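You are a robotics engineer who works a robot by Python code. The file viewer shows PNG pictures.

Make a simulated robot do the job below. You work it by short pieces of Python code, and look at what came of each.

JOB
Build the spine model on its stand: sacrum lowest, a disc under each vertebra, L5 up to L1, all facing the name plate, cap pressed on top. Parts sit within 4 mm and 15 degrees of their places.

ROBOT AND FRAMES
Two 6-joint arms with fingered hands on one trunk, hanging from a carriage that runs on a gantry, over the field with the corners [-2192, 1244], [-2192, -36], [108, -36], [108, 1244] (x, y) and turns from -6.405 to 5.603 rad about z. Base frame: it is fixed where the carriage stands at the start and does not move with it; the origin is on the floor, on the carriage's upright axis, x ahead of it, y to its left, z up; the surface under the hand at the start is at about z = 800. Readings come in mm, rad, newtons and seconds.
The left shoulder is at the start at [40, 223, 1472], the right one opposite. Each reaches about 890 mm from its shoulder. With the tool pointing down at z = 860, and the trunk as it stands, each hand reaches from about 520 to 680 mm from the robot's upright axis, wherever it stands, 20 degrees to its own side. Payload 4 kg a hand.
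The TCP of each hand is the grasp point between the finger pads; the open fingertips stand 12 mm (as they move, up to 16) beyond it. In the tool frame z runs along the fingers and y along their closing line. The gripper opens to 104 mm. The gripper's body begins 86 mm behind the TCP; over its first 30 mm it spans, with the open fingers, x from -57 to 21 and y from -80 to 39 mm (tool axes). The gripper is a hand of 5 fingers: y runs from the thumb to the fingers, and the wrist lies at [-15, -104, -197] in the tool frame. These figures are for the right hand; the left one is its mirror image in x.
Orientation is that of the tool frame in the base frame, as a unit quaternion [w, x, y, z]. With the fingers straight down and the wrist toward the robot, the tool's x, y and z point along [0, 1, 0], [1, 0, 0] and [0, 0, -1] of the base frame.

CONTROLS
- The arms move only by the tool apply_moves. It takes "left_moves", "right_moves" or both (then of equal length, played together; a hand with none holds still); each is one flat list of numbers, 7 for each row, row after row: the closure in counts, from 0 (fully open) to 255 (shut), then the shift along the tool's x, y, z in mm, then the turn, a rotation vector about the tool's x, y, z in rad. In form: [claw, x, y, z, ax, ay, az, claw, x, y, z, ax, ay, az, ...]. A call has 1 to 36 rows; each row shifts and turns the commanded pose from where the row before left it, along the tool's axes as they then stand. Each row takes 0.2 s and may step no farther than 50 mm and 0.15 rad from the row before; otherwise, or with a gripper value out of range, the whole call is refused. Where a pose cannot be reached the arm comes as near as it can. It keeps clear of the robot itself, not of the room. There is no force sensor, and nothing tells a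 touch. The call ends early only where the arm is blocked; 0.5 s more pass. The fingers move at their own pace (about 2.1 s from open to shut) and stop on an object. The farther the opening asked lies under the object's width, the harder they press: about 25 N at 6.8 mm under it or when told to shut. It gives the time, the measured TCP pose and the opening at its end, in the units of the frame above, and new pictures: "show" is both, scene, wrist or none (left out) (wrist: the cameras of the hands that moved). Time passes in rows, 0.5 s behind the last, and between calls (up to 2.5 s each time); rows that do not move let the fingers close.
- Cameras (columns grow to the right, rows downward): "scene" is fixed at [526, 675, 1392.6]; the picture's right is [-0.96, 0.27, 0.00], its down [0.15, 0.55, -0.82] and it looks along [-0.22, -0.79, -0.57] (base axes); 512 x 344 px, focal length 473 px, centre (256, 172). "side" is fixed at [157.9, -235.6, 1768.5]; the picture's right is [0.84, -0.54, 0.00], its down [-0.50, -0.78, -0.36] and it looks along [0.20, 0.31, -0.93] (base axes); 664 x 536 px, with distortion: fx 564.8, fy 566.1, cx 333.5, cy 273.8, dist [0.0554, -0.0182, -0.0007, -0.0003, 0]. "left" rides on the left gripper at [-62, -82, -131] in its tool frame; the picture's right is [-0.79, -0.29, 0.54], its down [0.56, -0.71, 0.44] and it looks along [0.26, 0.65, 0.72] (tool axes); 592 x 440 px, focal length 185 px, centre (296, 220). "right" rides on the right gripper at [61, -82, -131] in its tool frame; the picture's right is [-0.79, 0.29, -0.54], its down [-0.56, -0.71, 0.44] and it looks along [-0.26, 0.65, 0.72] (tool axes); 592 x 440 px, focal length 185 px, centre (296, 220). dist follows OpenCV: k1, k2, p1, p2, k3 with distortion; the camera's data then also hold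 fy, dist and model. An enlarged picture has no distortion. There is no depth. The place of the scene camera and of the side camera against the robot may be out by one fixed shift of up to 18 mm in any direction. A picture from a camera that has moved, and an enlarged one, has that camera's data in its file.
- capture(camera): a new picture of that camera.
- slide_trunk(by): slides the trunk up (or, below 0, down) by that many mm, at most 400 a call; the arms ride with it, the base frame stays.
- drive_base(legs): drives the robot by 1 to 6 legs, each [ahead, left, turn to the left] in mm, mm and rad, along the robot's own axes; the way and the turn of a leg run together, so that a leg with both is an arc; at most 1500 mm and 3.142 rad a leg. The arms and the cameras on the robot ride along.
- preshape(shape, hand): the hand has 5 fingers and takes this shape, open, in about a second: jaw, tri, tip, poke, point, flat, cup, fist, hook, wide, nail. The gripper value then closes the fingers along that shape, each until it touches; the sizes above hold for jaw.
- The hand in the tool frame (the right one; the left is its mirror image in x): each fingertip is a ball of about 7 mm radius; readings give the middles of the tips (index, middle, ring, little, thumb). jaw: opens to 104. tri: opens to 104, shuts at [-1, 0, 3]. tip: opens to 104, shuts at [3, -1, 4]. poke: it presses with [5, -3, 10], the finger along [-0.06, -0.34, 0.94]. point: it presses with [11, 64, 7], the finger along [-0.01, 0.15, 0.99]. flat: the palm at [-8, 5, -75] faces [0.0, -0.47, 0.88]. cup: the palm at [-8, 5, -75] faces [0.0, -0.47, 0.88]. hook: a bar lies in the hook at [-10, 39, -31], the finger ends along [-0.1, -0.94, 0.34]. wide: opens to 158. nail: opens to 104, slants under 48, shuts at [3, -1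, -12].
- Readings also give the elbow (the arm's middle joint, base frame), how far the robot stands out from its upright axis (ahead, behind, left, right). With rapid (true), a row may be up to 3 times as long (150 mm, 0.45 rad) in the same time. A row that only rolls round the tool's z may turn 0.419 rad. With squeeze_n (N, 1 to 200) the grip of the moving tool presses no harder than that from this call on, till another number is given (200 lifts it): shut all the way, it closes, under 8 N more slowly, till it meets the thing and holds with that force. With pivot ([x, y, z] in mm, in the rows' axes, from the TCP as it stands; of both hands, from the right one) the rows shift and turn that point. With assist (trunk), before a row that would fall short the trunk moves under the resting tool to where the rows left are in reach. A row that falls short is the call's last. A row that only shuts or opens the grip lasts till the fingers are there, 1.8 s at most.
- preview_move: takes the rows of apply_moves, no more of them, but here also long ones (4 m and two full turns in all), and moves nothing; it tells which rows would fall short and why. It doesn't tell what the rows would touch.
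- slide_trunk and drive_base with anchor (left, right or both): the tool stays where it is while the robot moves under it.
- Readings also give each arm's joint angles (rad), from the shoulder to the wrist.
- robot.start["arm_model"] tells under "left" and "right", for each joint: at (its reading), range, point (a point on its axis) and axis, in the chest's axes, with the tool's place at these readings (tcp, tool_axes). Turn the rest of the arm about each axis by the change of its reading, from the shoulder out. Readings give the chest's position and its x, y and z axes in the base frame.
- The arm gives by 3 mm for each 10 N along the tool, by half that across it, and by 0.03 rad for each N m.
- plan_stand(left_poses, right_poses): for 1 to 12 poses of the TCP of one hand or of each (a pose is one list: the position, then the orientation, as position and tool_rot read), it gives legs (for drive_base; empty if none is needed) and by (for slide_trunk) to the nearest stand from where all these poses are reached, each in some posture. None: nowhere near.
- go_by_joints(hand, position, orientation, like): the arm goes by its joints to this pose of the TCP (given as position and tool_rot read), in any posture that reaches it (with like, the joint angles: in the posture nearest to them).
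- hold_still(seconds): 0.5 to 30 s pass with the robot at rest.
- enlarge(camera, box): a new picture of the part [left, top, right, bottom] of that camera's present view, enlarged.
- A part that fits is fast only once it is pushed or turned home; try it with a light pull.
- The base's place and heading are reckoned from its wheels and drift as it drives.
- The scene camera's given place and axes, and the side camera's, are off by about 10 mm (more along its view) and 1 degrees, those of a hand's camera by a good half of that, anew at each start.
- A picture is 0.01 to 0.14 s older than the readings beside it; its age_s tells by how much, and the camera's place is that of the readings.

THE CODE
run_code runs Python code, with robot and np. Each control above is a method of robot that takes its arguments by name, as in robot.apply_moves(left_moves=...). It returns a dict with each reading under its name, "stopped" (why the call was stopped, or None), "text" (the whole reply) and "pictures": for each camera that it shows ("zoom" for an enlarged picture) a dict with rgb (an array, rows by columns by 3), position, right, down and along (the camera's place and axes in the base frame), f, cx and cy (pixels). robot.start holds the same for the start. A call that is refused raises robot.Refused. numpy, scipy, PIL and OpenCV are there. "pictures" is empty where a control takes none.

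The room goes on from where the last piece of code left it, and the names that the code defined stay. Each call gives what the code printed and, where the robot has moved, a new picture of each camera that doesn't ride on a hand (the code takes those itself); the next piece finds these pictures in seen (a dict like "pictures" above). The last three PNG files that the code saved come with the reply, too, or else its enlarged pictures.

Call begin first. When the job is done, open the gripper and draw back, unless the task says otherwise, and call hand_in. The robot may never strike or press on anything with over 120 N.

Request:
begin()

```text
The code runs in /workdir/runs/start0.
time: 0.0
left_position: [598.4, 203.3, 1083.1]
left_tool_rot: [0.0, 0.706, 0.708, -0.001]
left_opening: 103.6
left_shape: jaw
left_fingertips: [[-10.7, 57.9, 2.3], [9.8, 59.8, 3.7], [30.9, 58.6, 0.3], [54.7, 55.1, -17.6], [0.0, -58.7, 1.5]]
left_joint angles: [0.408, -0.187, 0.0, 1.609, -0.185, -1.37, -0.007]
left_elbow: [201.5, 159.8, 1176.7]
right_position: [473.1, -212.1, 1108.8]
right_tool_rot: [-0.002, 0.707, 0.707, 0.001]
right_opening: 103.6
right_shape: jaw
right_fingertips: [[11.5, 58.0, 3.5], [-9.9, 58.9, 3.9], [-31.1, 58.9, -0.9], [-55.0, 54.9, -17.3], [-0.6, -59.3, 2.1]]
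right_joint angles: [0.136, 0.318, 0.0, 2.098, -2.861, 1.566, -2.983]
right_elbow: [112.5, -330.3, 1151.8]
trunk travel left (down, up): [-725.0, 75.0]
robot x, y, heading: [3.1, -0.4, 0.0]
stands out: [674.0, 94.0, 288.0, 395.0]
chest position: [-0.3, -0.7, 1471.3]
chest axes: [[1.0, 0.0, 0.0], [0.0, 1.0, 0.0], [0.0, 0.0, 1.0]]
at 0 s; pictures: scene, side
```

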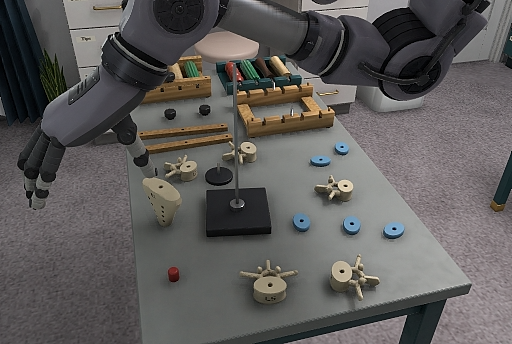

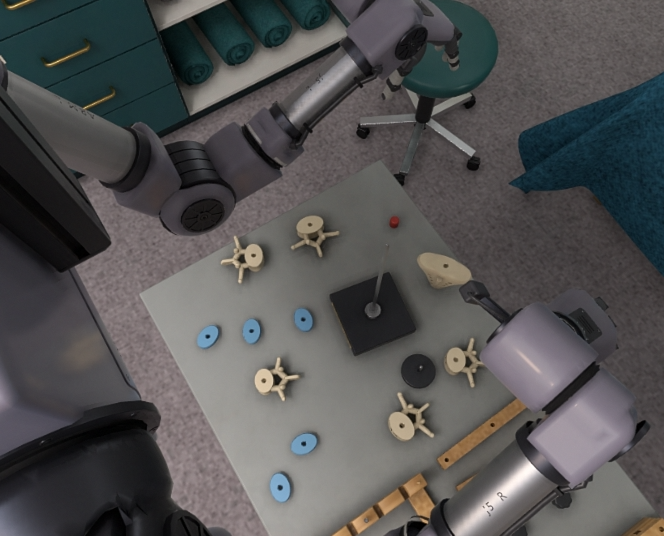

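```python
import json
from PIL import Image
print(robot.start.keys())
print(robot.start['arm_model'])
for k,v in robot.start['pictures'].items():
    print(k,{a:b for a,b in v.items() if a!='rgb'})
def save(p,name):
    Image.fromarray(p['rgb']).save(name)
z=robot.enlarge(camera='scene',box=[130,120,290,250]);print(z['text']);save(z['pictures']['zoom'],'a.png')
z=robot.enlarge(camera='scene',box=[230,200,410,320]);save(z['pictures']['zoom'],'b.png')
z=robot.enlarge(camera='side',box=[310,200,500,400]);save(z['pictures']['zoom'],'c.png')
print({a:b for a,b in z['pictures']['zoom'].items() if a!='rgb'})
```

```text
dict_keys(['stopped', 'text', 'time', 'left_position', 'left_tool_rot', 'left_opening', 'left_shape', 'left_fingertips', 'left_joint angles', 'left_elbow', 'right_position', 'right_tool_rot', 'right_opening', 'right_shape', 'right_fingertips', 'right_joint angles', 'right_elbow', 'trunk travel left (down, up)', 'robot x, y, heading', 'stands out', 'chest position', 'chest axes', 'pictures', 'arm_model'])
{'left': {'at': [0.40788, -0.1864, 0.0, 1.6085, -0.185, -1.37008, -0.00716], 'range': [[-1.15192, 2.96706], [-0.40143, 2.56563], [0.0, 0.0], [0.03491, 2.51327], [-2.86234, 2.86234], [-2.00713, 2.00713], [-3.00197, 3.00197]], 'point': [[40.0, 152.4, 0.0], [40.0, 223.0, 0.0], [80.3, 203.9, -93.1], [202.0, 159.2, -298.4], [304.0, 154.3, -282.7], [493.2, 218.3, -192.5], [526.3, 218.3, -236.4]], 'axis': [[0.0, -1.0, 0.0], [0.9179, 0.0, 0.3967], [0.0, 0.0, 0.0], [-0.0735, -0.9827, 0.1701], [-0.9026, -0.007, -0.4305], [0.0058, -1.0, 0.0042], [-0.6018, -0.0001, 0.7986]], 'slides': [False, False, False, False, False, False, False], 'tcp': [597.7, 203.4, -389.8], 'tool_axes': [[-0.0001, 1.0, 0.0001], [1.0, 0.0001, 0.0], [0.0, 0.0001, -1.0]]}, 'right': {'at': [0.13648, 0.31852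, 0.0, 2.09736, -2.86007, 1.56539, -2.98329], 'range': [[-1.15192, 2.96706], [-0.40143, 2.56563], [0.0, 0.0], [0.03491, 2.51327], [-2.86234, 2.86234], [-2.00713, 2.00713], [-3.00197, 3.00197]], 'point': [[40.0, -152.3, 0.0], [40.0, -223.0, 0.0], [53.3, -255.3, -97.1], [114.4, -330.7, -319.6], [211.1, -323.4, -283.8], [369.3, -228.5, -165.5], [402.4, -228.3, -209.4]], 'axis': [[0.0, -1.0, 0.0], [-0.9907, 0.0, -0.136], [0.0, 0.0, 0.0], [-0.0426, -0.9497, 0.3102], [0.7916, 0.1574, 0.5905], [-0.1285, 0.9875, -0.091], [0.6017, 0.0047, -0.7987]], 'slides': [False, False, False, False, False, False, False], 'tcp': [473.7, -212.5, -362.7], 'tool_axes': [[-0.0026, 1.0, 0.0039], [1.0, 0.0026, -0.0002], [-0.0002, 0.0039, -1.0]]}}
scene {'position': array([ 526. ,  675. , 1392.6]), 'right': array([-0.9627,  0.2705,  0.    ]), 'down': array([ 0.1544,  0.5496, -0.8211]), 'along': array([-0.2221, -0.7905, -0.5708]), 'f': 472.6, 'cx': 256.0, 'cy': 172.0, 'age_s': 0.035}
right {'position': array([ 392.7, -150.8, 1240.5]), 'right': array([ 0.2911, -0.7892,  0.5407]), 'down': array([-0.7045, -0.5593, -0.437 ]), 'along': array([ 0.6473, -0.2538, -0.7188]), 'f': 185.3, 'cx': 296.0, 'cy': 220.0, 'age_s': 0.05}
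left {'position': array([ 514.8,  142.1, 1212.3]), 'right': array([-0.2883, -0.7892, -0.5422]), 'down': array([-0.7066,  0.5575, -0.4358]), 'along': array([ 0.6462,  0.2575, -0.7184]), 'f': 185.3, 'cx': 296.0, 'cy': 220.0, 'age_s': 0.026}
side {'position': array([ 157.9, -235.6, 1768.5]), 'right': array([ 0.8417, -0.54  ,  0.    ]), 'down': array([-0.5031, -0.7842, -0.3631]), 'along': array([ 0.1961,  0.3056, -0.9318]), 'f': 564.8, 'cx': 333.5, 'cy': 273.8, 'fy': 566.1, 'dist': array([ 0.0554, -0.0182, -0.0007, -0.0003,  0.    ]), 'model': 'radial', 'age_s': 0.04}
2.65 times; it has an f, cx and cy of its own
{'position': array([ 157.9, -235.6, 1768.5]), 'right': array([ 0.8417, -0.54  ,  0.    ]), 'down': array([-0.5031, -0.7842, -0.3631]), 'along': array([ 0.1961,  0.3056, -0.9318]), 'f': 1521.0, 'cx': 140.4, 'cy': 198.0, 'age_s': 0.04}
at 0 s; pictures: a.png, b.png, c.png
```

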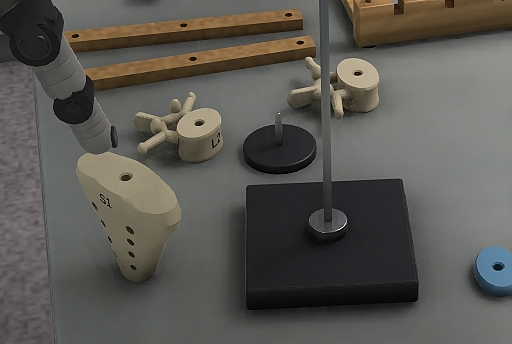

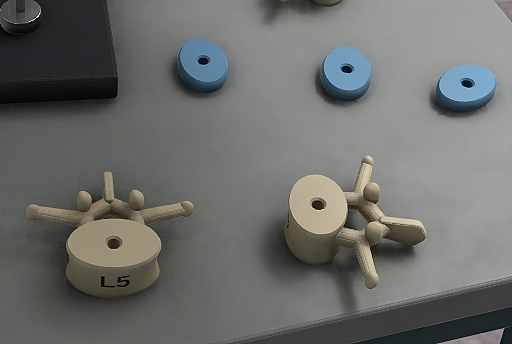

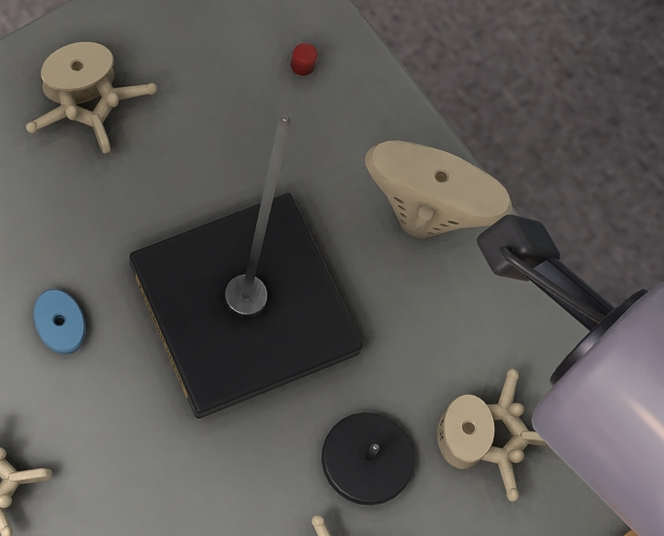

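```python
r=robot.capture(camera='right');save(r['pictures']['right'],'a.png')
l=robot.capture(camera='left');save(l['pictures']['left'],'b.png')
z=robot.enlarge(camera='side',box=[170,200,350,400]);save(z['pictures']['zoom'],'c.png')
```

```text
at 0 s; pictures: a.png, b.png, c.png
```

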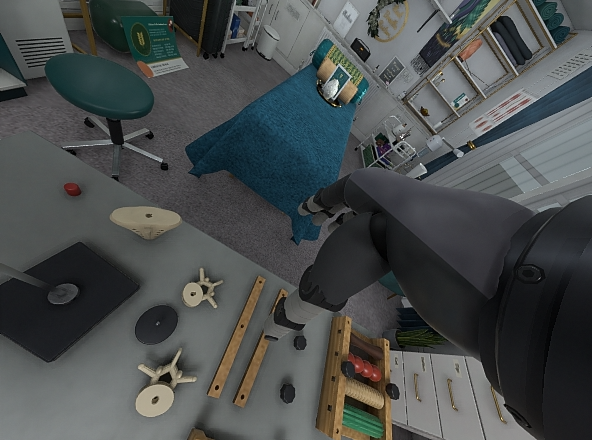

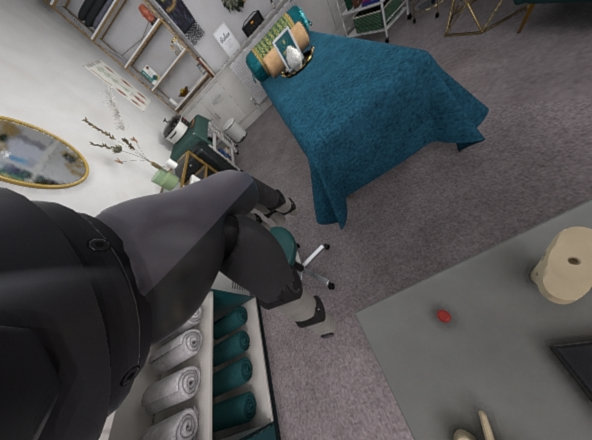

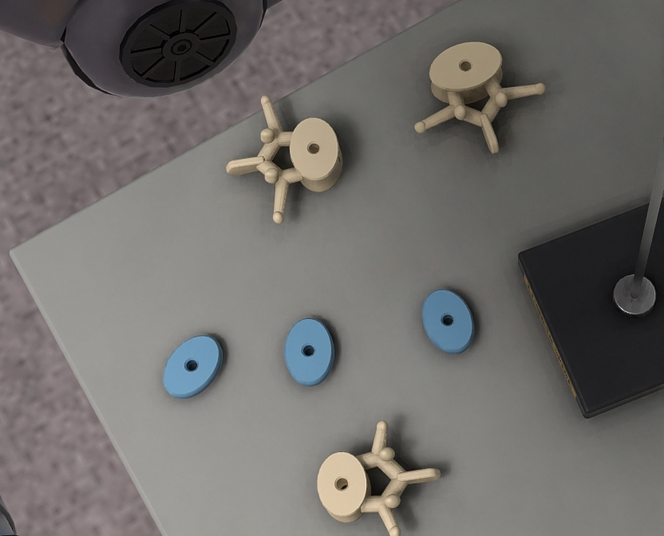

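```python
import cv2
from scipy.spatial.transform import Rotation as Rot
from PIL import ImageDraw
np.set_printoptions(precision=2,suppress=True,linewidth=160)
def cam(p): return {k:v for k,v in p.items() if k!='rgb'}
def ray(p,u,v):
    f=p['f'];fy=p.get('fy',f)
    x=(u-p['cx'])/f;y=(v-p['cy'])/fy
    if 'dist' in p:
        q=cv2.undistortPoints(np.array([[[x,y]]],float),np.eye(3),np.array(p['dist']))[0,0];x,y=q
    d=np.array(p['along'])+x*np.array(p['right'])+y*np.array(p['down'])
    return np.array(p['position'],float),d/np.linalg.norm(d)
def onz(p,u,v,z):
    o,d=ray(p,u,v);return o+d*(z-o[2])/d[2]
def proj(p,X):
    X=np.atleast_2d(X)-p['position']
    c=np.stack([X@p['right'],X@p['down'],X@p['along']],1)
    xy=c[:,:2]/c[:,2:]
    if 'dist' in p:
        xy=cv2.projectPoints(np.c_[xy,np.ones(len(xy))],np.zeros(3),np.zeros(3),np.eye(3),np.array(p['dist']))[0][:,0]
    return np.squeeze(np.c_[p['cx']+p['f']*xy[:,0],p['cy']+p.get('fy',p['f'])*xy[:,1]])
def tri(obs):
    A=np.zeros((3,3));b=np.zeros(3);rs=[]
    for p,u,v in obs:
        o,d=ray(p,u,v);M=np.eye(3)-np.outer(d,d);A+=M;b+=M@o;rs.append((o,M))
    X=np.linalg.solve(A,b)
    return X,[round(float(np.linalg.norm(M@(X-o))),1) for o,M in rs]
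def zoom(c,box,name=None):
    p=robot.enlarge(camera=c,box=[int(round(b)) for b in box])['pictures']['zoom']
    if name: save(p,name)
    return p
S0=robot.start['pictures']['scene'];D0=robot.start['pictures']['side']
pts={'L5':((269,284),(310,224)),'Vb':((342,272),(255,256)),'Vc':((345,185),(264,381)),'Vd':((248,147),(402,425)),'L2':((189,165),(456,361)),
'S':((160,187),(445,266)),'d1':((301,221),(304,319)),'d2':((352,224),(252,330)),'d3':((394,229),(208,336)),'d4':((320,160),(304,443)),'d5':((341,148),(280,487)),
'cap':((173,270),(394,220)),'rodb':((237,202),(374,310)),'pin':((218,169),(421,367)),'rodt':((235,62),(387,244))}
for k,(a,b) in pts.items():
    print(k,*tri([(S0,*a),(D0,*b)]))
zoom('scene',[125,165,215,235],'a.png');zoom('scene',[200,50,300,130],'b.png');zoom('scene',[290,130,400,210],'c.png')
```

```text
L5 [370.8  184.46 819.33] [3.9, 3.9]
Vb [249.92 187.54 814.84] [7.2, 7.2]
Vc [149.8  -21.42 823.81] [6.6, 6.6]
Vd [ 302.57 -205.06  831.2 ] [5.0, 5.0]
L2 [ 440.39 -169.73  830.25] [3.3, 3.3]
S [508.98 -34.47 881.99] [1.7, 1.7]
d1 [264.74  38.67 804.99] [5.9, 5.9]
d2 [176.4   72.16 804.38] [7.1, 7.1]
d3 [106.57 105.21 802.97] [7.0, 7.0]
d4 [ 154.47 -140.6   810.03] [6.4, 6.4]
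d5 [  87.85 -176.07  808.95] [6.7, 6.7]
cap [511.38 107.85 813.16] [2.0, 2.0]
rodb [373.55 -20.89 829.16] [5.1, 5.1]
pin [ 384.49 -145.42  825.85] [5.1, 5.1]
rodt [ 370.4   -21.09 1110.36] [5.4, 5.4]
at 0 s; pictures: a.png, b.png, c.png
```

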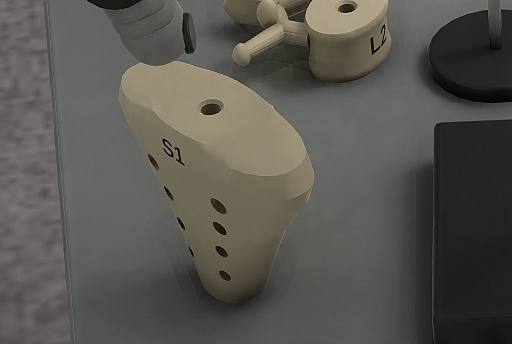

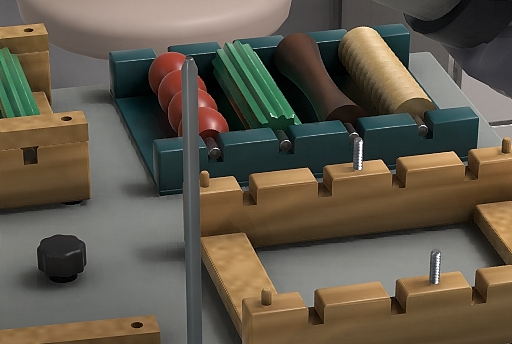

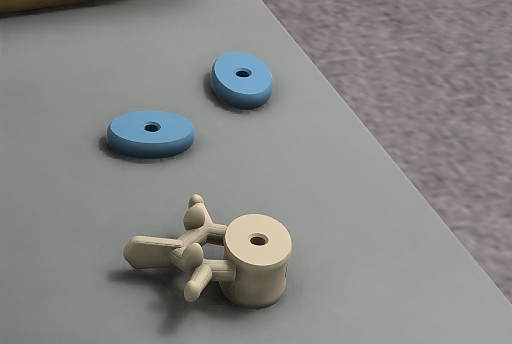

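```python
import time
AM=robot.start['arm_model']
def q2R(q): return Rot.from_quat([q[1],q[2],q[3],q[0]]).as_matrix()
def R2q(R):
    q=Rot.from_matrix(R).as_quat();return [float(q[3]),float(q[0]),float(q[1]),float(q[2])]
def rv(v): return Rot.from_rotvec(v).as_matrix()
last=robot.start
def keep(r):
    global last
    last=r
    if r.get('stopped'): print('STOPPED',r['stopped'])
    return r
for sh in ['tri','nail','tip']:
    r=keep(robot.preshape(shape=sh,hand='right'))
    print(sh,r['right_opening'],r['right_fingertips'])
    for c in (100,170,255):
        r=keep(robot.apply_moves(right_moves=[c,0,0,0,0,0,0]))
        print('  ',c,r['right_opening'],r['right_fingertips'],r['time'])
    r=keep(robot.apply_moves(right_moves=[0,0,0,0,0,0,0]))
print(r['text'])
```

```text
tri 103.5 [[11.5, 58.0, 3.5], [-9.9, 58.9, 3.9], [-25.7, -7.7, -53.0], [-42.0, -10.5, -55.1], [-0.6, -59.3, 2.1]]
   100 62.8 [[8.6, 39.6, 4.1], [-9.9, 38.0, 4.1], [-26.0, -8.1, -54.9], [-42.5, -8.3, -61.8], [0.1, -37.5, 3.0]] 2.5
   170 36.4 [[8.4, 24.1, 4.0], [-9.3, 24.8, 4.5], [-26.2, -7.6, -55.2], [-41.7, -9.8, -61.6], [-0.4, -24.9, 2.8]] 4.0
   255 0.0 [[6.3, 3.5, 3.6], [-9.8, 1.6, 3.5], [-25.7, -7.3, -55.8], [-42.0, -9.8, -62.1], [-0.7, -5.6, 2.9]] 6.2
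nail 99.2 [[10.9, 58.5, 2.4], [-10.7, -3.8, -45.0], [-25.7, -7.3, -55.8], [-42.0, -9.8, -62.1], [-1.0, -59.9, 1.4]]
   100 63.8 [[9.2, 35.8, 0.1], [-9.5, -3.8, -47.3], [-25.7, -7.3, -55.8], [-42.0, -9.8, -62.1], [-0.3, -38.3, -2.0]] 9.9
   170 34.3 [[7.9, 23.2, -12.0], [-9.5, -3.8, -47.3], [-26.1, -6.8, -54.9], [-42.0, -9.8, -62.1], [0.5, -24.5, -13.1]] 11.4
   255 0.0 [[5.7, 4.5, -12.2], [-9.5, -3.8, -47.3], [-26.1, -6.8, -54.9], [-42.0, -9.8, -62.1], [0.7, -7.3, -12.0]] 13.3
tip 99.9 [[11.0, 56.9, 2.2], [-9.5, -3.8, -47.3], [-26.3, -6.8, -56.6], [-42.0, -9.8, -62.1], [0.6, -58.9, 1.8]]
   100 63.1 [[8.2, 37.1, 4.0], [-9.5, -3.8, -47.3], [-25.2, -7.6, -54.9], [-42.1, -10.3, -61.1], [0.2, -39.7, 2.9]] 20.9
   170 32.3 [[8.2, 24.1, 4.3], [-9.5, -3.8, -47.3], [-25.7, -7.0, -56.0], [-42.1, -10.3, -61.1], [0.7, -24.8, 3.1]] 22.2
   255 0.0 [[4.4, 0.9, 3.3], [-10.0, -3.6, -49.3], [-26.1, -6.5, -57.9], [-42.1, -9.3, -64.7], [-2.4, -4.7, 1.2]] 23.9
time: 29.1
left_position: [598.4, 203.3, 1083.1]
left_tool_rot: [0.0, 0.706, 0.708, -0.001]
left_opening: 103.6
left_shape: jaw
left_fingertips: [[-10.7, 57.9, 2.3], [9.8, 59.8, 3.7], [30.9, 58.6, 0.3], [54.7, 55.1, -17.6], [0.0, -58.7, 1.5]]
left_joint angles: [0.408, -0.187, 0.0, 1.609, -0.185, -1.37, -0.007]
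left_elbow: [201.5, 159.8, 1176.7]
right_position: [473.1, -212.1, 1108.9]
right_tool_rot: [-0.002, 0.707, 0.707, 0.001]
right_opening: 96.0
right_shape: tip
right_fingertips: [[11.3, 58.0, 2.2], [-10.3, -3.7, -46.8], [-25.9, -7.1, -55.0], [-42.0, -9.8, -61.5], [0.3, -59.6, 1.5]]
right_joint angles: [0.136, 0.318, 0.0, 2.098, -2.861, 1.566, -2.983]
right_elbow: [112.5, -330.3, 1151.8]
right joints allow a turn about the tool's z of: [0.0, 0.0]
trunk travel left (down, up): [-725.0, 75.0]
robot x, y, heading: [3.1, -0.4, 0.0]
stands out: [674.0, 94.0, 288.0, 395.0]
chest position: [-0.3, -0.7, 1471.3]
chest axes: [[1.0, 0.0, 0.0], [0.0, 1.0, 0.0], [0.0, 0.0, 1.0]]
at 29 s; pictures: scene, side
```

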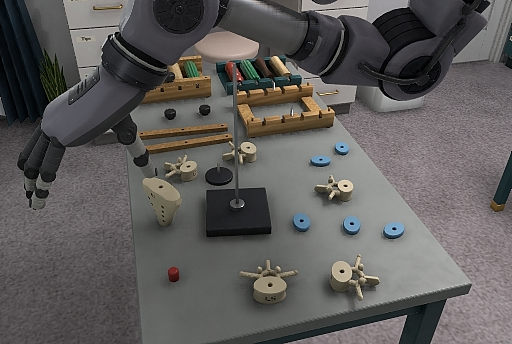

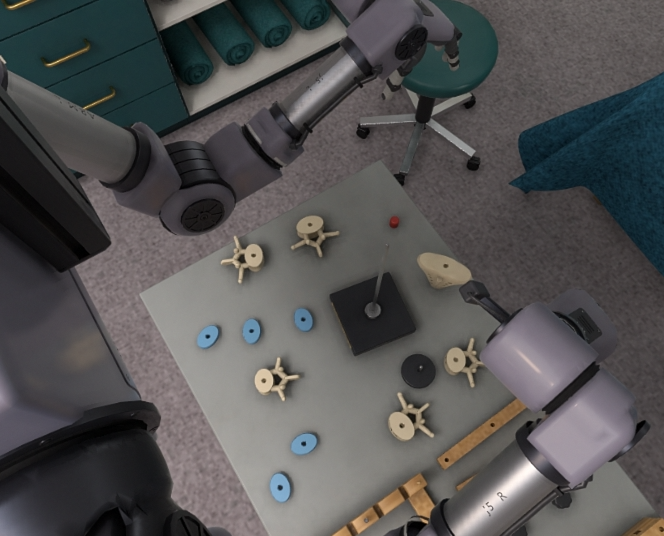

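```python
from scipy.optimize import least_squares
ACT=[0,1,3,4,5,6]
def _rod(a,t):
    K=np.array([[0,-a[2],a[1]],[a[2],0,-a[0]],[-a[1],a[0],0]])
    return np.eye(3)+np.sin(t)*K+(1-np.cos(t))*K@K
MOD={}
for h in ('left','right'):
    m=AM[h];ax=np.array(m['axis'],float)
    for i in ACT: ax[i]/=np.linalg.norm(ax[i])
    R0=Rot.from_matrix(np.array(m['tool_axes']).T).as_matrix()
    MOD[h]=dict(at=np.array(m['at']),ax=ax,pt=np.array(m['point']),lo=np.array(m['range'])[:,0],hi=np.array(m['range'])[:,1],tcp=np.array(m['tcp']),R0=R0)
def fk(h,q,full=False):
    m=MOD[h];R=np.eye(3);t=np.zeros(3);P=[];A=[]
    for i in ACT:
        P.append(R@m['pt'][i]+t);A.append(R@m['ax'][i])
        Ri=_rod(m['ax'][i],q[i]-m['at'][i]);ti=m['pt'][i]-Ri@m['pt'][i]
        t=R@ti+t;R=R@Ri
    p=R@m['tcp']+t;Rt=R@m['R0']
    return (p,Rt,np.array(P),np.array(A)) if full else (p,Rt)
def ik(h,p,R,q0,it=60):
    m=MOD[h];q=np.array(q0,float)
    for k in range(it):
        pp,RR,P,A=fk(h,q,True)
        e=np.r_[(p-pp)/300,Rot.from_matrix(R@RR.T).as_rotvec()]
        if np.linalg.norm(e)<1e-4: return q,True
        J=np.vstack([np.cross(A,pp-P).T/300,A.T])
        dq=np.linalg.solve(J.T@J+1e-4*np.eye(6),J.T@e)
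        n=np.abs(dq).max()
        if n>0.4: dq*=0.4/n
        q[ACT]+=dq;q=np.clip(q,m['lo'],m['hi'])
    return q,False
def margin(h,q):
    m=MOD[h];return float(np.min(np.minimum(q-m['lo'],m['hi']-q)[ACT]))
rng=np.random.default_rng(0)
def ikall(h,p,R,n=14):
    m=MOD[h];out=[]
    for k in range(n):
        q0=np.array([rng.uniform(-.3,1.2),rng.uniform(0,1.2),0,rng.uniform(.8,2),rng.uniform(-2.6,2.6),rng.uniform(-1.8,1.8),rng.uniform(-2.6,2.6)])
        q,ok=ik(h,p,R,q0,40)
        if ok and not any(np.abs(q-o).max()<.05 for o in out): out.append(q)
    return out
def Rz(a): return rv([0,0,a])
def tochest(p,R,st):
    # st=(x,y,heading,chestz)
    Q=Rz(st[2]).T
    return Q@(np.array(p)-[st[0],st[1],st[3]]),Q@R
def grip_R(h,az,tilt):
    # hand leans toward azimuth az (rad), tilt from vertical; index side up
    f=np.array([np.cos(az),np.sin(az),0]);up=np.array([0,0,1.])
    z=-f*np.sin(tilt)-up*np.cos(tilt)
    x=-f*np.cos(tilt)+up*np.sin(tilt)
    if h=='left': x=-x
    return np.column_stack([x,np.cross(z,x),z])
for h in ('left','right'):
    p,R=fk(h,last[h+'_joint angles']);print(p+last['chest position'],last[h+'_position'],R2q(R))
    p,R,P,A=fk(h,last[h+'_joint angles'],True);print((P-p)@R)
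d2r=np.pi/180
t0=time.time()
for h in ('right','left'):
  for bx in (-100,-200,-300):
    for z in (830,1200):
        s=ikall(h,*tochest([372,-21,z],grip_R(h,np.pi,35*d2r),(bx,0,0,1400)))
        print(h,bx,z,[q[ACT].round(2).tolist() for q in s])
print(time.time()-t0)
```

```text
[ 597.5   202.38 1081.78] [598.4, 203.3, 1083.1] [0.0004506833938302749, 0.7070801000512517, 0.7071333166695573, 3.81038306221016e-05]
[[ -50.86 -557.54 -389.88]
 [  19.74 -557.53 -389.92]
 [ -44.1  -395.72  -91.42]
 [ -49.03 -293.72 -107.11]
 [  14.93 -104.5  -197.3 ]
 [  14.92  -71.4  -153.4 ]]
[ 473.19 -213.13 1108.51] [473.1, -212.1, 1108.9] [-0.001512174582465143, 0.7063867897601204, 0.7078235094857009, 0.0011384198564405026]
[[  62.37 -433.55 -362.33]
 [  -8.33 -433.7  -362.6 ]
 [-117.21 -359.49  -43.35]
 [-109.97 -262.8   -79.19]
 [ -14.96 -104.48 -197.24]
 [ -15.02  -71.37 -153.35]]
right -100 830 []
right -100 1200 []
right -200 830 []
right -200 1200 []
right -300 830 []
right -300 1200 []
left -100 830 []
left -100 1200 []
left -200 830 []
left -200 1200 []
left -300 830 []
left -300 1200 []
4.429526329040527
at 29 s; pictures: none, as the robot has not moved
```

```python
def fkB(h,Q):
    m=MOD[h];N=len(Q);R=np.tile(np.eye(3),(N,1,1));t=np.zeros((N,3));P=[];A=[]
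    for i in ACT:
        a=m['ax'][i];K=np.array([[0,-a[2],a[1]],[a[2],0,-a[0]],[-a[1],a[0],0]])
        P.append(R@m['pt'][i]+t);A.append(R@a)
        d=(Q[:,i]-m['at'][i])[:,None,None]
        Ri=np.eye(3)+np.sin(d)*K+(1-np.cos(d))*(K@K);ti=m['pt'][i]-Ri@m['pt'][i]
        t=np.einsum('nij,nj->ni',R,ti)+t;R=R@Ri
    return R@m['tcp']+t,R@m['R0'],np.stack(P,1),np.stack(A,1)
def ikB(h,p,R,Q0,it=35):
    m=MOD[h];Q=Q0.copy();act=np.arange(len(Q));ok=np.zeros(len(Q),bool)
    for k in range(it):
        pp,RR,P,A=fkB(h,Q[act])
        e=np.c_[(p[act]-pp)/300,Rot.from_matrix(R[act]@RR.transpose(0,2,1)).as_rotvec()]
        g=np.linalg.norm(e,axis=1)<5e-4
        ok[act[g]]=True
        act=act[~g]
        if len(act)==0: break
        e=e[~g];P=P[~g];A=A[~g];pp=pp[~g]
        JT=np.concatenate([np.cross(A,pp[:,None]-P)/300,A],2)
        dq=np.linalg.solve(JT@JT.transpose(0,2,1)+3e-4*np.eye(6),(JT@e[:,:,None]))[:,:,0]
        dq*=np.minimum(1,0.5/np.abs(dq).max(1))[:,None]
        Qa=Q[act];Qa[:,ACT]+=dq;Q[act]=np.clip(Qa,m['lo'],m['hi'])
    return Q,ok
def margB(h,Q):
    m=MOD[h];return np.min(np.minimum(Q-m['lo'],m['hi']-Q)[:,ACT],1)
def tochestB(p,R,ST):
    c,s=np.cos(ST[:,2]),np.sin(ST[:,2]);Q=np.zeros((len(ST),3,3));Q[:,0,0]=c;Q[:,0,1]=s;Q[:,1,0]=-s;Q[:,1,1]=c;Q[:,2,2]=1
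    return np.einsum('nij,nj->ni',Q,np.array(p)-ST[:,[0,1,3]]),Q@R
SEEDS=np.array([[.4,.3,0,1.6,a,b,c] for a in (-1.9,0,1.9) for b in (-1.1,1.1) for c in (-1.7,1.7)])
def search(h,poses,ST,seeds=SEEDS):
    # continuous path through poses; returns list of (margin, stand, Qpath)
    STx=np.repeat(ST,len(seeds),0);Q=np.tile(seeds,(len(ST),1));paths=[];mg=np.full(len(Q),9.)
    for i,(p,R) in enumerate(poses):
        pc,Rc=tochestB(p,R,STx);Qn,ok=ikB(h,pc,Rc,Q,35 if i==0 else 15)
        if i>0: ok&=np.abs(Qn-Q).max(1)<0.9
        mg=np.minimum(mg,np.minimum(margB(h,Qn),np.abs(Qn[:,5])));mg=np.minimum(mg,Qn[:,3]-0.45)
        paths=[x[ok] for x in paths]+[Qn[ok]];Q=Qn[ok];STx=STx[ok];mg=mg[ok]
        if len(Q)==0: return []
    P=np.stack(paths,1);out=[];seenk=set()
    for i in np.argsort(-mg):
        k=tuple(STx[i].round(2))+tuple(np.sign(P[i,0,4:6]))+(round(P[i,0,6]/3),)
        if k in seenk: continue
        seenk.add(k);out.append((mg[i],STx[i],P[i]))
    return out
import itertools
t0=time.time()
for h in ('right','left'):
    ST=np.array(list(itertools.product(range(-400,1,100),range(-30,600,100),np.arange(-1.2,1.3,.4),[1300,1400,1500])),float)
    res=search(h,[([372,-21,z],grip_R(h,np.pi,35*d2r)) for z in (830,920,1020,1120,1220)],ST)
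    print(h,len(res),time.time()-t0)
    for m_,s,P in res[:12]: print(round(m_,2),s,P[0,ACT],P[-1,ACT])
```

```text
right 67 3.3405699729919434
0.3 [-100.  370.    0. 1500.] [ 0.07  0.07  0.8  -1.17 -0.64  2.7 ] [ 0.14  0.07  2.15 -0.59 -1.68  1.54]
0.29 [-300.  470.    0. 1300.] [ 0.59  0.2   0.74 -0.62 -0.83  2.03] [ 1.01  0.26  1.34 -0.41 -1.68  1.42]
0.26 [-300.  370.    0. 1300.] [ 0.53  0.04  0.87 -0.77 -0.96  2.09] [ 1.    0.03  1.41 -0.63 -1.75  1.43]
0.26 [   0.   570.    -0.4 1400. ] [ 0.16  0.15  1.09 -0.51 -0.55  1.75] [ 0.49  0.31  2.02 -0.09 -1.75  1.29]
0.25 [-100.   570.    -0.4 1300. ] [ 0.4   0.07  1.12 -0.45 -0.8   1.57] [ 0.93  0.09  1.63 -0.3  -1.76  1.15]
0.24 [-200.  470.    0. 1400.] [ 0.29  0.22  0.85 -0.71 -0.7   2.23] [ 0.55  0.39  1.83 -0.26 -1.77  1.54]
0.24 [-100.   370.    -0.4 1500. ] [ 0.38 -0.1   0.73  2.09  0.56 -0.99] [ 0.32 -0.16  2.06  2.61  1.55 -2.  ]
0.22 [-400.   370.     0.4 1300. ] [ 0.48  0.44  0.78 -0.47 -0.98  2.24] [ 0.91  0.62  1.37 -0.29 -1.79  1.63]
0.22 [-200.  370.    0. 1400.] [ 0.24  0.05  0.97 -0.88 -0.83  2.27] [ 0.58  0.05  1.86 -0.61 -1.79  1.42]
0.21 [   0.   470.    -0.4 1500. ] [ 0.17  0.05  0.66 -1.41 -0.35  2.65] [ 0.23 -0.1   2.08 -0.47 -1.5   1.2 ]
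0.21 [-200.  570.    0. 1300.] [ 0.28  0.44  1.12 -0.29 -0.87  1.91] [ 0.78  0.67  1.66  0.01 -1.8   1.47]
0.21 [   0.   470.    -0.4 1400. ] [ 0.02 -0.02  1.28 -0.72 -0.63  1.82] [ 0.48 -0.1   2.16 -0.5  -1.8   1.06]
left 2 6.745558261871338
0.06 [-300.   -30.    -0.4 1300. ] [ 0.52 -0.24  0.84 -1.09 -1.38  2.52] [ 0.99 -0.32  1.34 -1.17 -1.95  1.74]
0.04 [-300.   -30.    -0.4 1400. ] [ 0.64 -0.1   0.64  2.16  1.26 -0.6 ] [ 0.74 -0.2   1.76  2.    1.97 -1.62]
at 29 s; pictures: none, as the robot has not moved
```

```python
def zoom_at(c,u,v,mag=6):
    W,H={'scene':(512,344),'side':(664,536),'left':(592,440),'right':(592,440)}[c]
    w=W/mag;hh=H/mag
    l=min(max(u-w/2,0),W-w);t=min(max(v-hh/2,0),H-hh)
    return zoom(c,[l,t,l+w,t+hh])
def tile(ims,cols,name,labels=None):
    h=max(i.shape[0] for i in ims);w=max(i.shape[1] for i in ims);rows=-(-len(ims)//cols)
    T=np.zeros((rows*h,cols*w,3),np.uint8)
    for k,i in enumerate(ims):
        T[k//cols*h:k//cols*h+i.shape[0],k%cols*w:k%cols*w+i.shape[1]]=i
        if labels: cv2.putText(T,str(labels[k]),(k%cols*w+4,k//cols*h+16),0,0.55,(255,255,0),1,cv2.LINE_AA)
    Image.fromarray(T).save(name)
def crop(p,c,s):
    # returns a camera dict for a crop (size s) centred on pixel c
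    H,W=p['rgb'].shape[:2];w,h=(s,s) if np.isscalar(s) else s
    l=int(min(max(c[0]-w/2,0),W-w));t=int(min(max(c[1]-h/2,0),H-h))
    q=dict(p);q['rgb']=p['rgb'][t:t+h,l:l+w].copy();q['cx']=p['cx']-l;q['cy']=p['cy']-t;return q
ZS={};ZD={}
for k,(a,b) in pts.items():
    ZS[k]=zoom_at('scene',*a);ZD[k]=zoom_at('side',*b)
ks=['L5','Vb','Vc','Vd','L2','S']
tile([ZD[k]['rgb'] for k in ks],3,'a.png',ks)
ks=['d1','d2','d3','d4','d5','cap']
tile([crop(ZD[k],(332,268),240)['rgb'] for k in ks]+[crop(ZS[k],(256,172),240)['rgb'] for k in ks],6,'b.png',ks+ks)
ks=['L5','Vb','Vd','L2','rodb','pin']
tile([ZS[k]['rgb'] for k in ks],3,'c.png',ks)
print(cam(ZD['L5']),ZD['L5']['rgb'].shape,ZS['L5']['rgb'].shape)
print(onz(D0,250,110,0),onz(D0,140,293,800),onz(D0,381,161,800),onz(D0,420,150,0))
```

```text
{'position': array([ 157.9, -235.6, 1768.5]), 'right': array([ 0.84, -0.54,  0.  ]), 'down': array([-0.5 , -0.78, -0.36]), 'along': array([ 0.2 ,  0.31, -0.93]), 'f': 3380.3, 'cx': 472.3, 'cy': 564.7, 'age_s': 0.052} (536, 664, 3) (344, 512, 3)
[ 621.93 1069.12    0.  ] [ 47.72 239.3  800.  ] [570.98 233.19 800.  ] [1058.11  581.5     0.  ]
at 33 s; pictures: a.png, b.png, c.png
```

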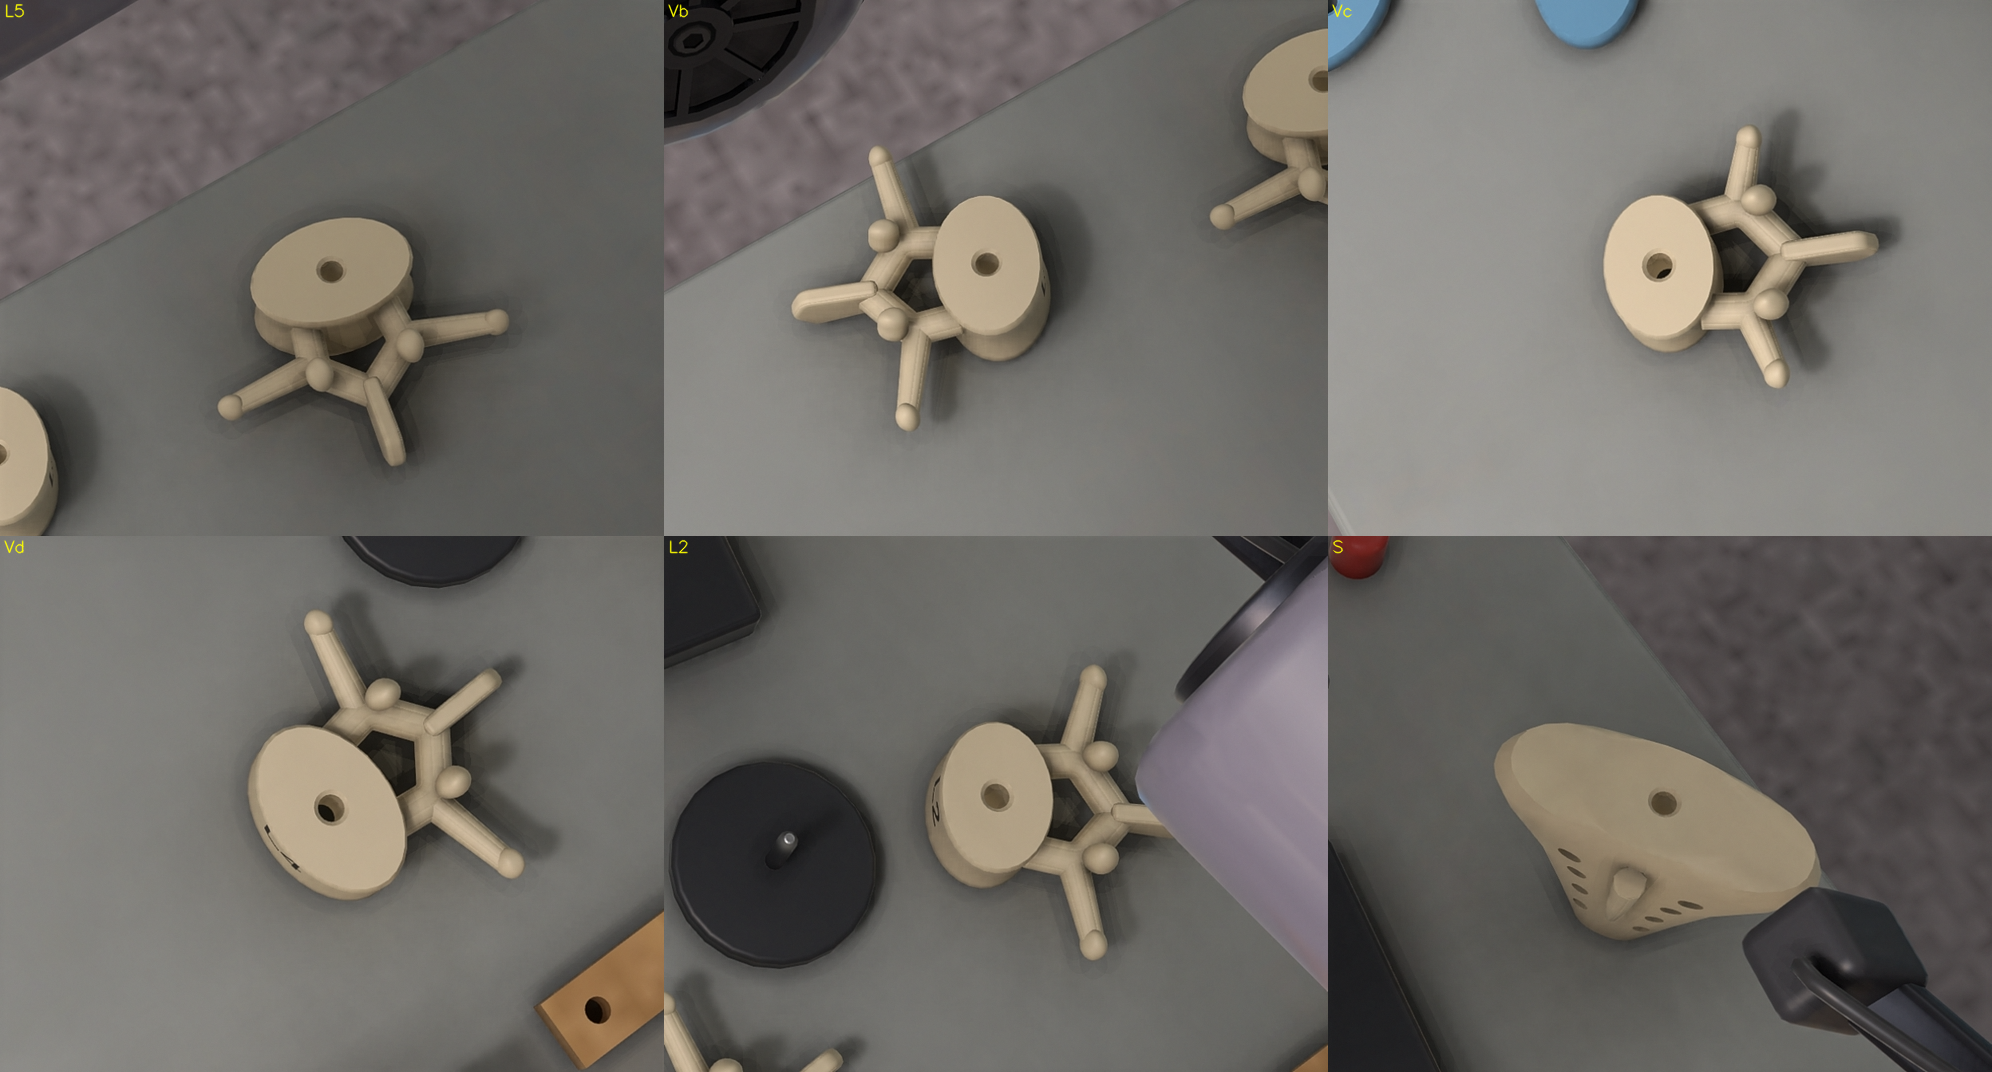

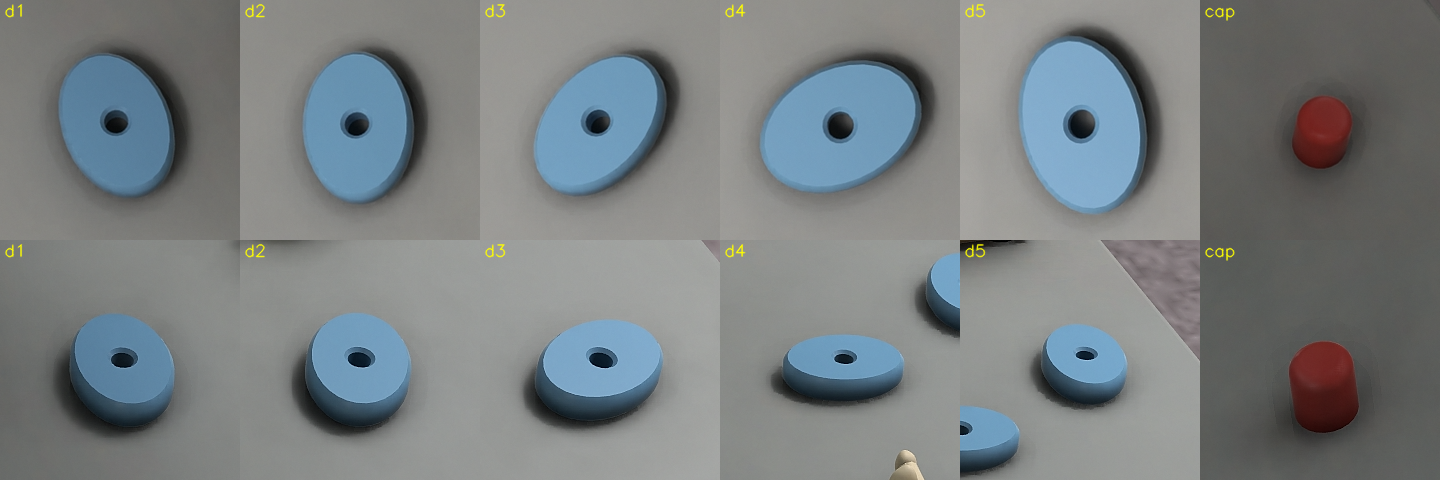

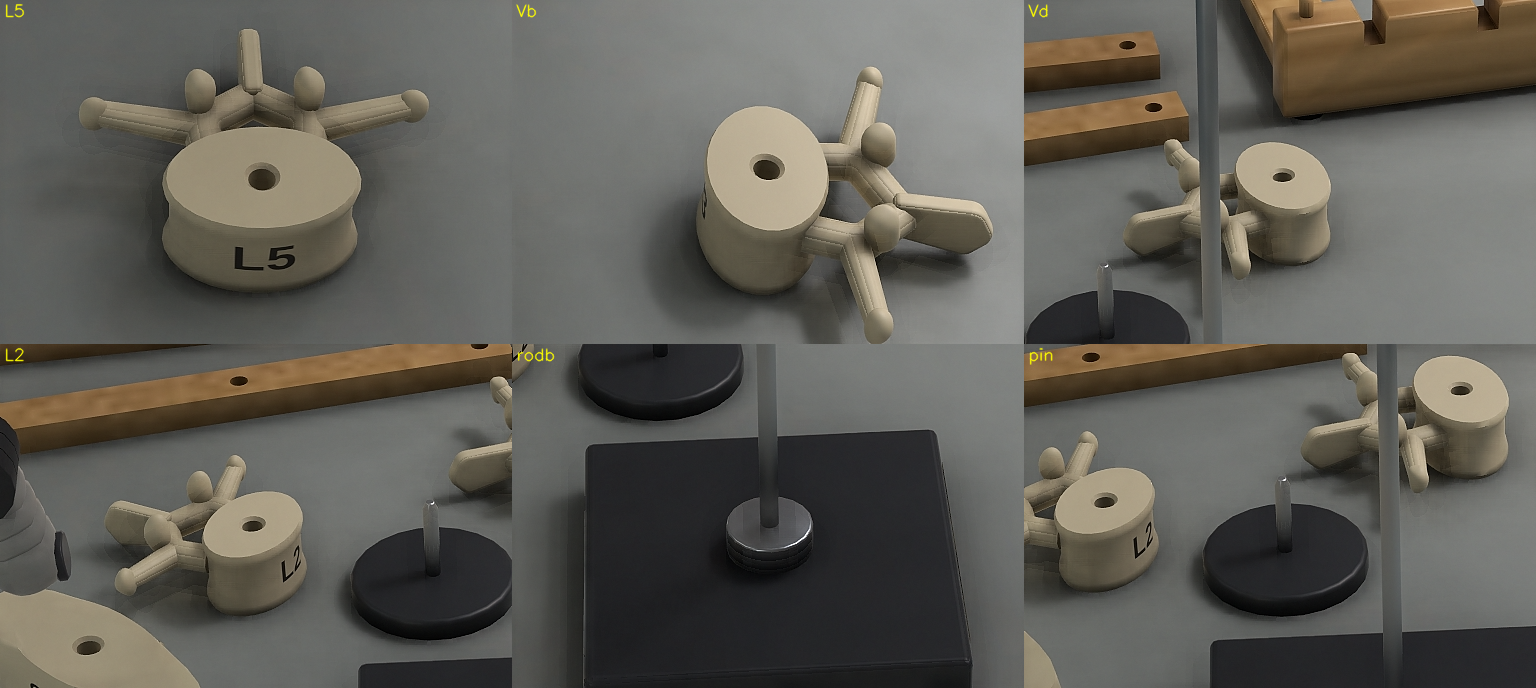

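```python
def stands_for(h,p,R,n=250,zs=(1250,1540)):
    # sample stands such that the wrist lies in a plausible place
    W=np.array(p)+R@np.array([-15 if h=='right' else 15,-104,-197])
    out=[];sg=-1 if h=='right' else 1
    for k in range(n*30):
        th=rng.uniform(-np.pi,np.pi);w=np.array([rng.uniform(150,620),sg*rng.uniform(50,650),0])
        b=W-Rz(th)@w
        if b[0]<=100 and b[1]>=-30: out.append([b[0],b[1],th,rng.uniform(*zs)])
        if len(out)>=n: break
    return np.array(out)
t0=time.time()
for h in ('right','left'):
  for az in (170,-100,-10,80):
    R=grip_R(h,az*d2r,25*d2r)
    ST=stands_for(h,[372,-21,900],R,300)
    res=search(h,[([372,-21,z],R) for z in (900,1000,1100,1200)],ST) if len(ST) else []
    print(h,az,len(ST),len(res),round(time.time()-t0))
    for m_,s,P in res[:4]: print('   ',round(m_,2),s,P[0,ACT],P[-1,ACT])
```

```text
right 170 300 80 2
    0.4 [ -73.67  772.25   -0.06 1312.46] [ 0.36  0.76  0.96  0.09 -0.96  1.65] [ 0.72  1.    1.32  0.27 -1.61  1.39]
    0.38 [  11.11  528.62   -0.39 1508.93] [ 0.19  0.04  0.98 -0.76 -0.78  1.95] [ 0.31  0.05  1.88 -0.49 -1.63  1.33]
    0.37 [  99.89  597.8    -0.65 1512.58] [ 0.31  0.02  0.82 -0.72 -0.58  1.75] [ 0.38 -0.    1.78 -0.39 -1.5   1.14]
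    0.34 [  62.95  712.84   -0.32 1387.9 ] [ 0.17  0.52  1.24 -0.1  -0.94  1.65] [ 0.37  0.91  1.81  0.32 -1.67  1.58]
right -100 300 153 3
    0.69 [-146.06  466.99   -0.03 1433.75] [ 0.25  0.59  1.14  1.11 -0.87 -0.17] [ 0.24  1.1   1.8   1.27 -1.15  0.51]
    0.68 [-420.67   23.95    0.74 1404.16] [ 0.22  0.56  1.16  0.34 -0.7   0.96] [ 0.31  1.01  1.78  0.67 -1.33  1.22]
    0.66 [-321.93  392.78    0.31 1356.92] [ 0.28  0.79  1.11  1.09 -0.81  0.16] [ 0.39  1.25  1.57  1.27 -1.19  0.63]
    0.64 [   4.88  541.98   -0.25 1377.71] [ 0.11  0.74  1.42  1.28 -1.   -0.19] [ 0.15  1.43  1.87  1.71 -1.02  0.33]
right -10 300 66 5
    0.5 [-172.7   129.48    0.53 1366.98] [ 0.1   0.77  1.49  1.52 -1.51 -0.79] [ 0.27  1.39  1.86  2.14 -1.48 -0.34]
    0.49 [-146.25   33.22    0.56 1495.83] [ 0.2   0.41  1.17  1.18 -1.41 -0.98] [ 0.16  0.94  2.    1.65 -1.5  -0.22]
    0.42 [ -98.76  128.95    0.39 1462.87] [ 0.11  0.46  1.39  1.22 -1.55 -0.97] [ 0.15  1.09  2.07  1.85 -1.5  -0.29]
    0.39 [-132.58   16.58    0.57 1350.39] [ 0.04  0.61  1.78  1.33 -1.49 -0.51] [ 0.43  1.12  2.12  1.9  -1.55  0.07]
right 80 300 0 7
left 170 300 8 8
    0.09 [-504.7    -7.55   -1.   1302.12] [ 0.64  0.57  0.73 -0.31 -1.42  2.23] [ 1.04  0.69  1.03 -0.43 -1.92  1.77]
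    0.03 [-163.41   48.6    -0.82 1528.93] [ 0.13 -0.12  0.99 -0.89 -1.39  2.69] [ 0.22 -0.21  1.87 -1.08 -1.97  1.91]
    0.03 [-295.49   15.36   -0.54 1372.69] [ 0.49 -0.16  0.98 -0.91 -1.47  2.25] [ 0.82 -0.2   1.43 -1.02 -1.98  1.66]
    0.02 [-363.06   29.01   -0.85 1479.51] [ 0.57  0.17  0.47 -0.67 -1.2   2.59] [ 0.58  0.28  1.45 -0.59 -1.98  1.98]
left -100 300 4 10
    0.15 [  55.65  125.91   -1.49 1536.67] [-0.16  0.45  1.18 -2.22  1.71  1.19] [-0.33  1.08  2.05 -1.43  1.75  1.92]
    0.09 [  62.56  201.69   -1.57 1458.13] [-0.11  0.54  1.34 -2.06  1.83  1.41] [-0.04  1.08  2.   -1.27  1.89  2.13]
    0.02 [  62.56  201.69   -1.57 1458.13] [-0.15  0.39  1.73  1.05 -1.98 -1.39] [-0.12  1.49  2.38  2.19 -1.47 -0.84]
    0.01 [  55.65  125.91   -1.49 1536.67] [-0.19  0.27  1.52  0.82 -1.87 -1.67] [-0.42  1.41  2.45  1.92 -1.38 -0.94]
left -10 300 153 12
    0.72 [-181.92  281.07   -1.28 1398.69] [ 0.17  0.73  1.28  1.45 -1.27 -0.65] [ 0.18  1.39  1.79  1.96 -1.23 -0.14]
    0.65 [  59.31  644.28   -1.89 1340.07] [ 0.21  0.77  1.35  1.18 -0.97  0.02] [ 0.48  1.16  1.71  1.39 -1.35  0.47]
    0.63 [ -77.29  416.23   -1.43 1464.46] [ 0.26  0.5   1.13  1.21 -1.11 -0.6 ] [ 0.24  0.98  1.88  1.45 -1.31  0.14]
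    0.6 [  25.71  672.4    -1.9  1354.6 ] [ 0.37  0.76  1.06  1.25 -1.   -0.21] [ 0.57  1.1   1.52  1.36 -1.4   0.31]
left 80 300 141 13
    0.66 [-347.42  311.73   -1.28 1428.11] [ 0.16  0.55  1.12  0.15 -0.66  1.26] [ 0.08  1.16  1.84  0.62 -1.24  1.55]
    0.53 [-407.32  362.73   -1.42 1306.72] [ 0.15  1.06  0.98 -2.31  0.69 -2.15] [-0.07  1.79  1.19 -1.66  0.89 -2.01]
    0.52 [-265.77  272.41   -1.07 1501.38] [ 0.22  0.22  1.   -0.14 -0.52  1.17] [ 0.27  0.44  1.91  0.14 -1.47  1.12]
    0.5 [-267.67  234.71   -1.04 1479.74] [ 0.12  0.26  1.2  -0.05 -0.62  1.11] [ 0.22  0.55  2.01  0.24 -1.51  1.18]
at 33 s; pictures: none, as the robot has not moved
```

```python
r=keep(robot.slide_trunk(by=60))
r=keep(robot.drive_base(legs=[[-330,0,0]]))
print(r['text'])
for q in ([-0.5,0.15,0,2.4,0,0,0],[-0.3,0.2,0,2.4,0,0.8,0],[-0.3,0.2,0,2.4,0,-0.8,0],[-0.6,0.25,0,2.35,0,-0.5,0]):
    p,R,P,A=fk('left',q,True);print(q,p,P[2],P[4],R[:,2])
```

```text
time: 38.5
left_position: [262.0, 205.3, 1142.0]
left_tool_rot: [0.0, 0.707, 0.707, 0.0]
left_opening: 104.0
left_shape: jaw
left_fingertips: [[-10.7, 57.9, 2.3], [9.8, 59.8, 3.7], [30.9, 58.6, 0.3], [54.7, 55.1, -17.6], [0.0, -58.7, 1.5]]
left_joint angles: [0.408, -0.187, 0.0, 1.609, -0.185, -1.37, -0.007]
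left_elbow: [-134.3, 158.7, 1235.3]
right_position: [139.8, -212.5, 1168.7]
right_tool_rot: [-0.001, 0.705, 0.709, 0.002]
right_opening: 96.0
right_shape: tip
right_fingertips: [[11.3, 58.0, 2.2], [-10.3, -3.7, -46.8], [-25.9, -7.1, -55.0], [-42.0, -9.8, -61.5], [0.3, -59.6, 1.5]]
right_joint angles: [0.136, 0.319, 0.0, 2.098, -2.861, 1.566, -2.983]
right_elbow: [-219.5, -328.0, 1212.5]
trunk travel left (down, up): [-785.0, 15.0]
robot x, y, heading: [-337.5, -4.5, 0.004]
stands out: [674.0, 94.0, 288.0, 395.0]
chest position: [-333.5, 0.1, 1531.8]
chest axes: [[1.0, 0.004, -0.0001], [-0.004, 1.0, 0.0], [0.0001, 0.0, 1.0]]
[-0.5, 0.15, 0, 2.4, 0, 0, 0] [ 427.07  269.77 -201.15] [ -96.51  274.41 -313.18] [ 208.86  305.26 -235.74] [ 0.95 -0.03 -0.31]
[-0.3, 0.2, 0, 2.4, 0, 0.8, 0] [338.38 252.69   5.15] [ -30.69  291.35 -331.19] [ 253.59  311.45 -193.41] [ 0.77 -0.17  0.62]
[-0.3, 0.2, 0, 2.4, 0, -0.8, 0] [ 455.88  302.54 -288.64] [ -30.69  291.35 -331.19] [ 253.59  311.45 -193.41] [ 0.61  0.11 -0.78]
[-0.6, 0.25, 0, 2.35, 0, -0.5, 0] [ 386.88  299.23 -365.95] [-123.24  308.12 -292.34] [ 191.34  320.34 -259.24] [ 0.57  0.09 -0.81]
at 38 s; pictures: scene, side
```

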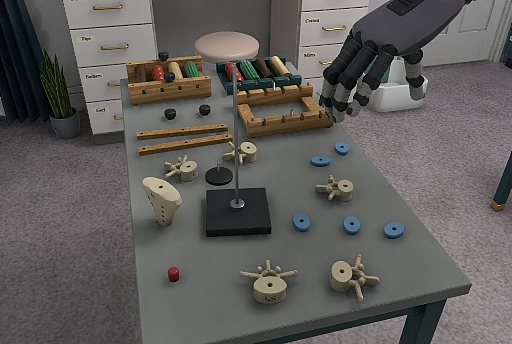

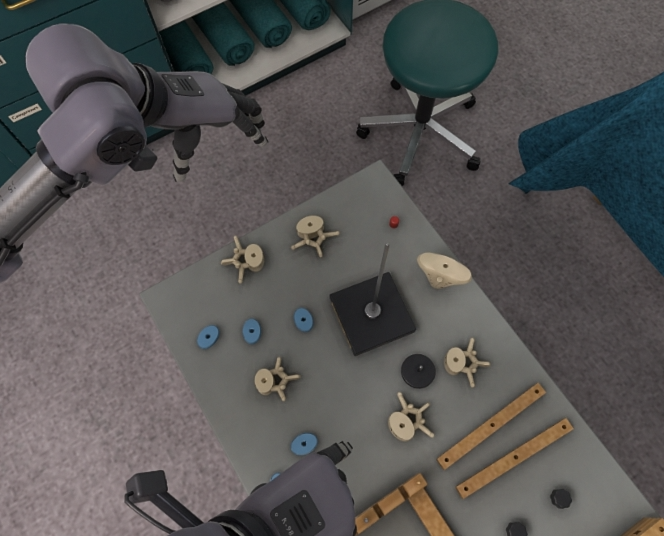

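```python
def chest(r=None):
    r=r or last
    C=Rot.from_matrix(np.array(r['chest axes']).T).as_matrix()
    return np.array(r['chest position']),C
def pose(h='right',r=None):
    r=r or last
    return np.array(r[h+'_position']),q2R(r[h+'_tool_rot'])
def stand(r=None):
    c,C=chest(r);return np.array([c[0],c[1],np.arctan2(C[1,0],C[0,0]),c[2]])
def goq(h,q):
    c,C=chest();p,R=fk(h,q)
    r=keep(robot.go_by_joints(hand=h,position=(c+C@p).tolist(),orientation=R2q(C@R),like=[float(x) for x in q]))
    print(h,'q',r[h+'_joint angles'],'pos',r[h+'_position'],'chest',r['chest position'])
    return r
try:
    goq('left',[0.2,0.0,0,2.0,-0.1,-0.5,0])
    goq('left',[-0.2,0.1,0,2.38,0,0.8,0])
except robot.Refused as e: print(e)
# right: elbow-out posture with the wrist unflipped
p,R=pose();c,C=chest()
for q in ikall('right',C.T@(p+[40,-40,20]-c),C.T@R,40): print(q,margin('right',q))
```

```text
left q [0.202, 0.002, 0.0, 1.997, -0.098, -0.496, 0.005] pos [290.8, 285.1, 1355.9] chest [-335.3, -0.6, 1531.6]
left q [-0.201, 0.099, 0.0, 2.381, 0.0, 0.801, 0.0] pos [6.0, 262.4, 1556.4] chest [-335.2, -0.6, 1531.6]
[ 0.26 -0.07  0.    2.03 -0.06 -1.64 -0.03] 0.3351035821000829
[ 0.26  0.44  0.    1.95 -2.73  1.53 -2.98] 0.02076851782749678
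at 45 s; pictures: scene, side
```

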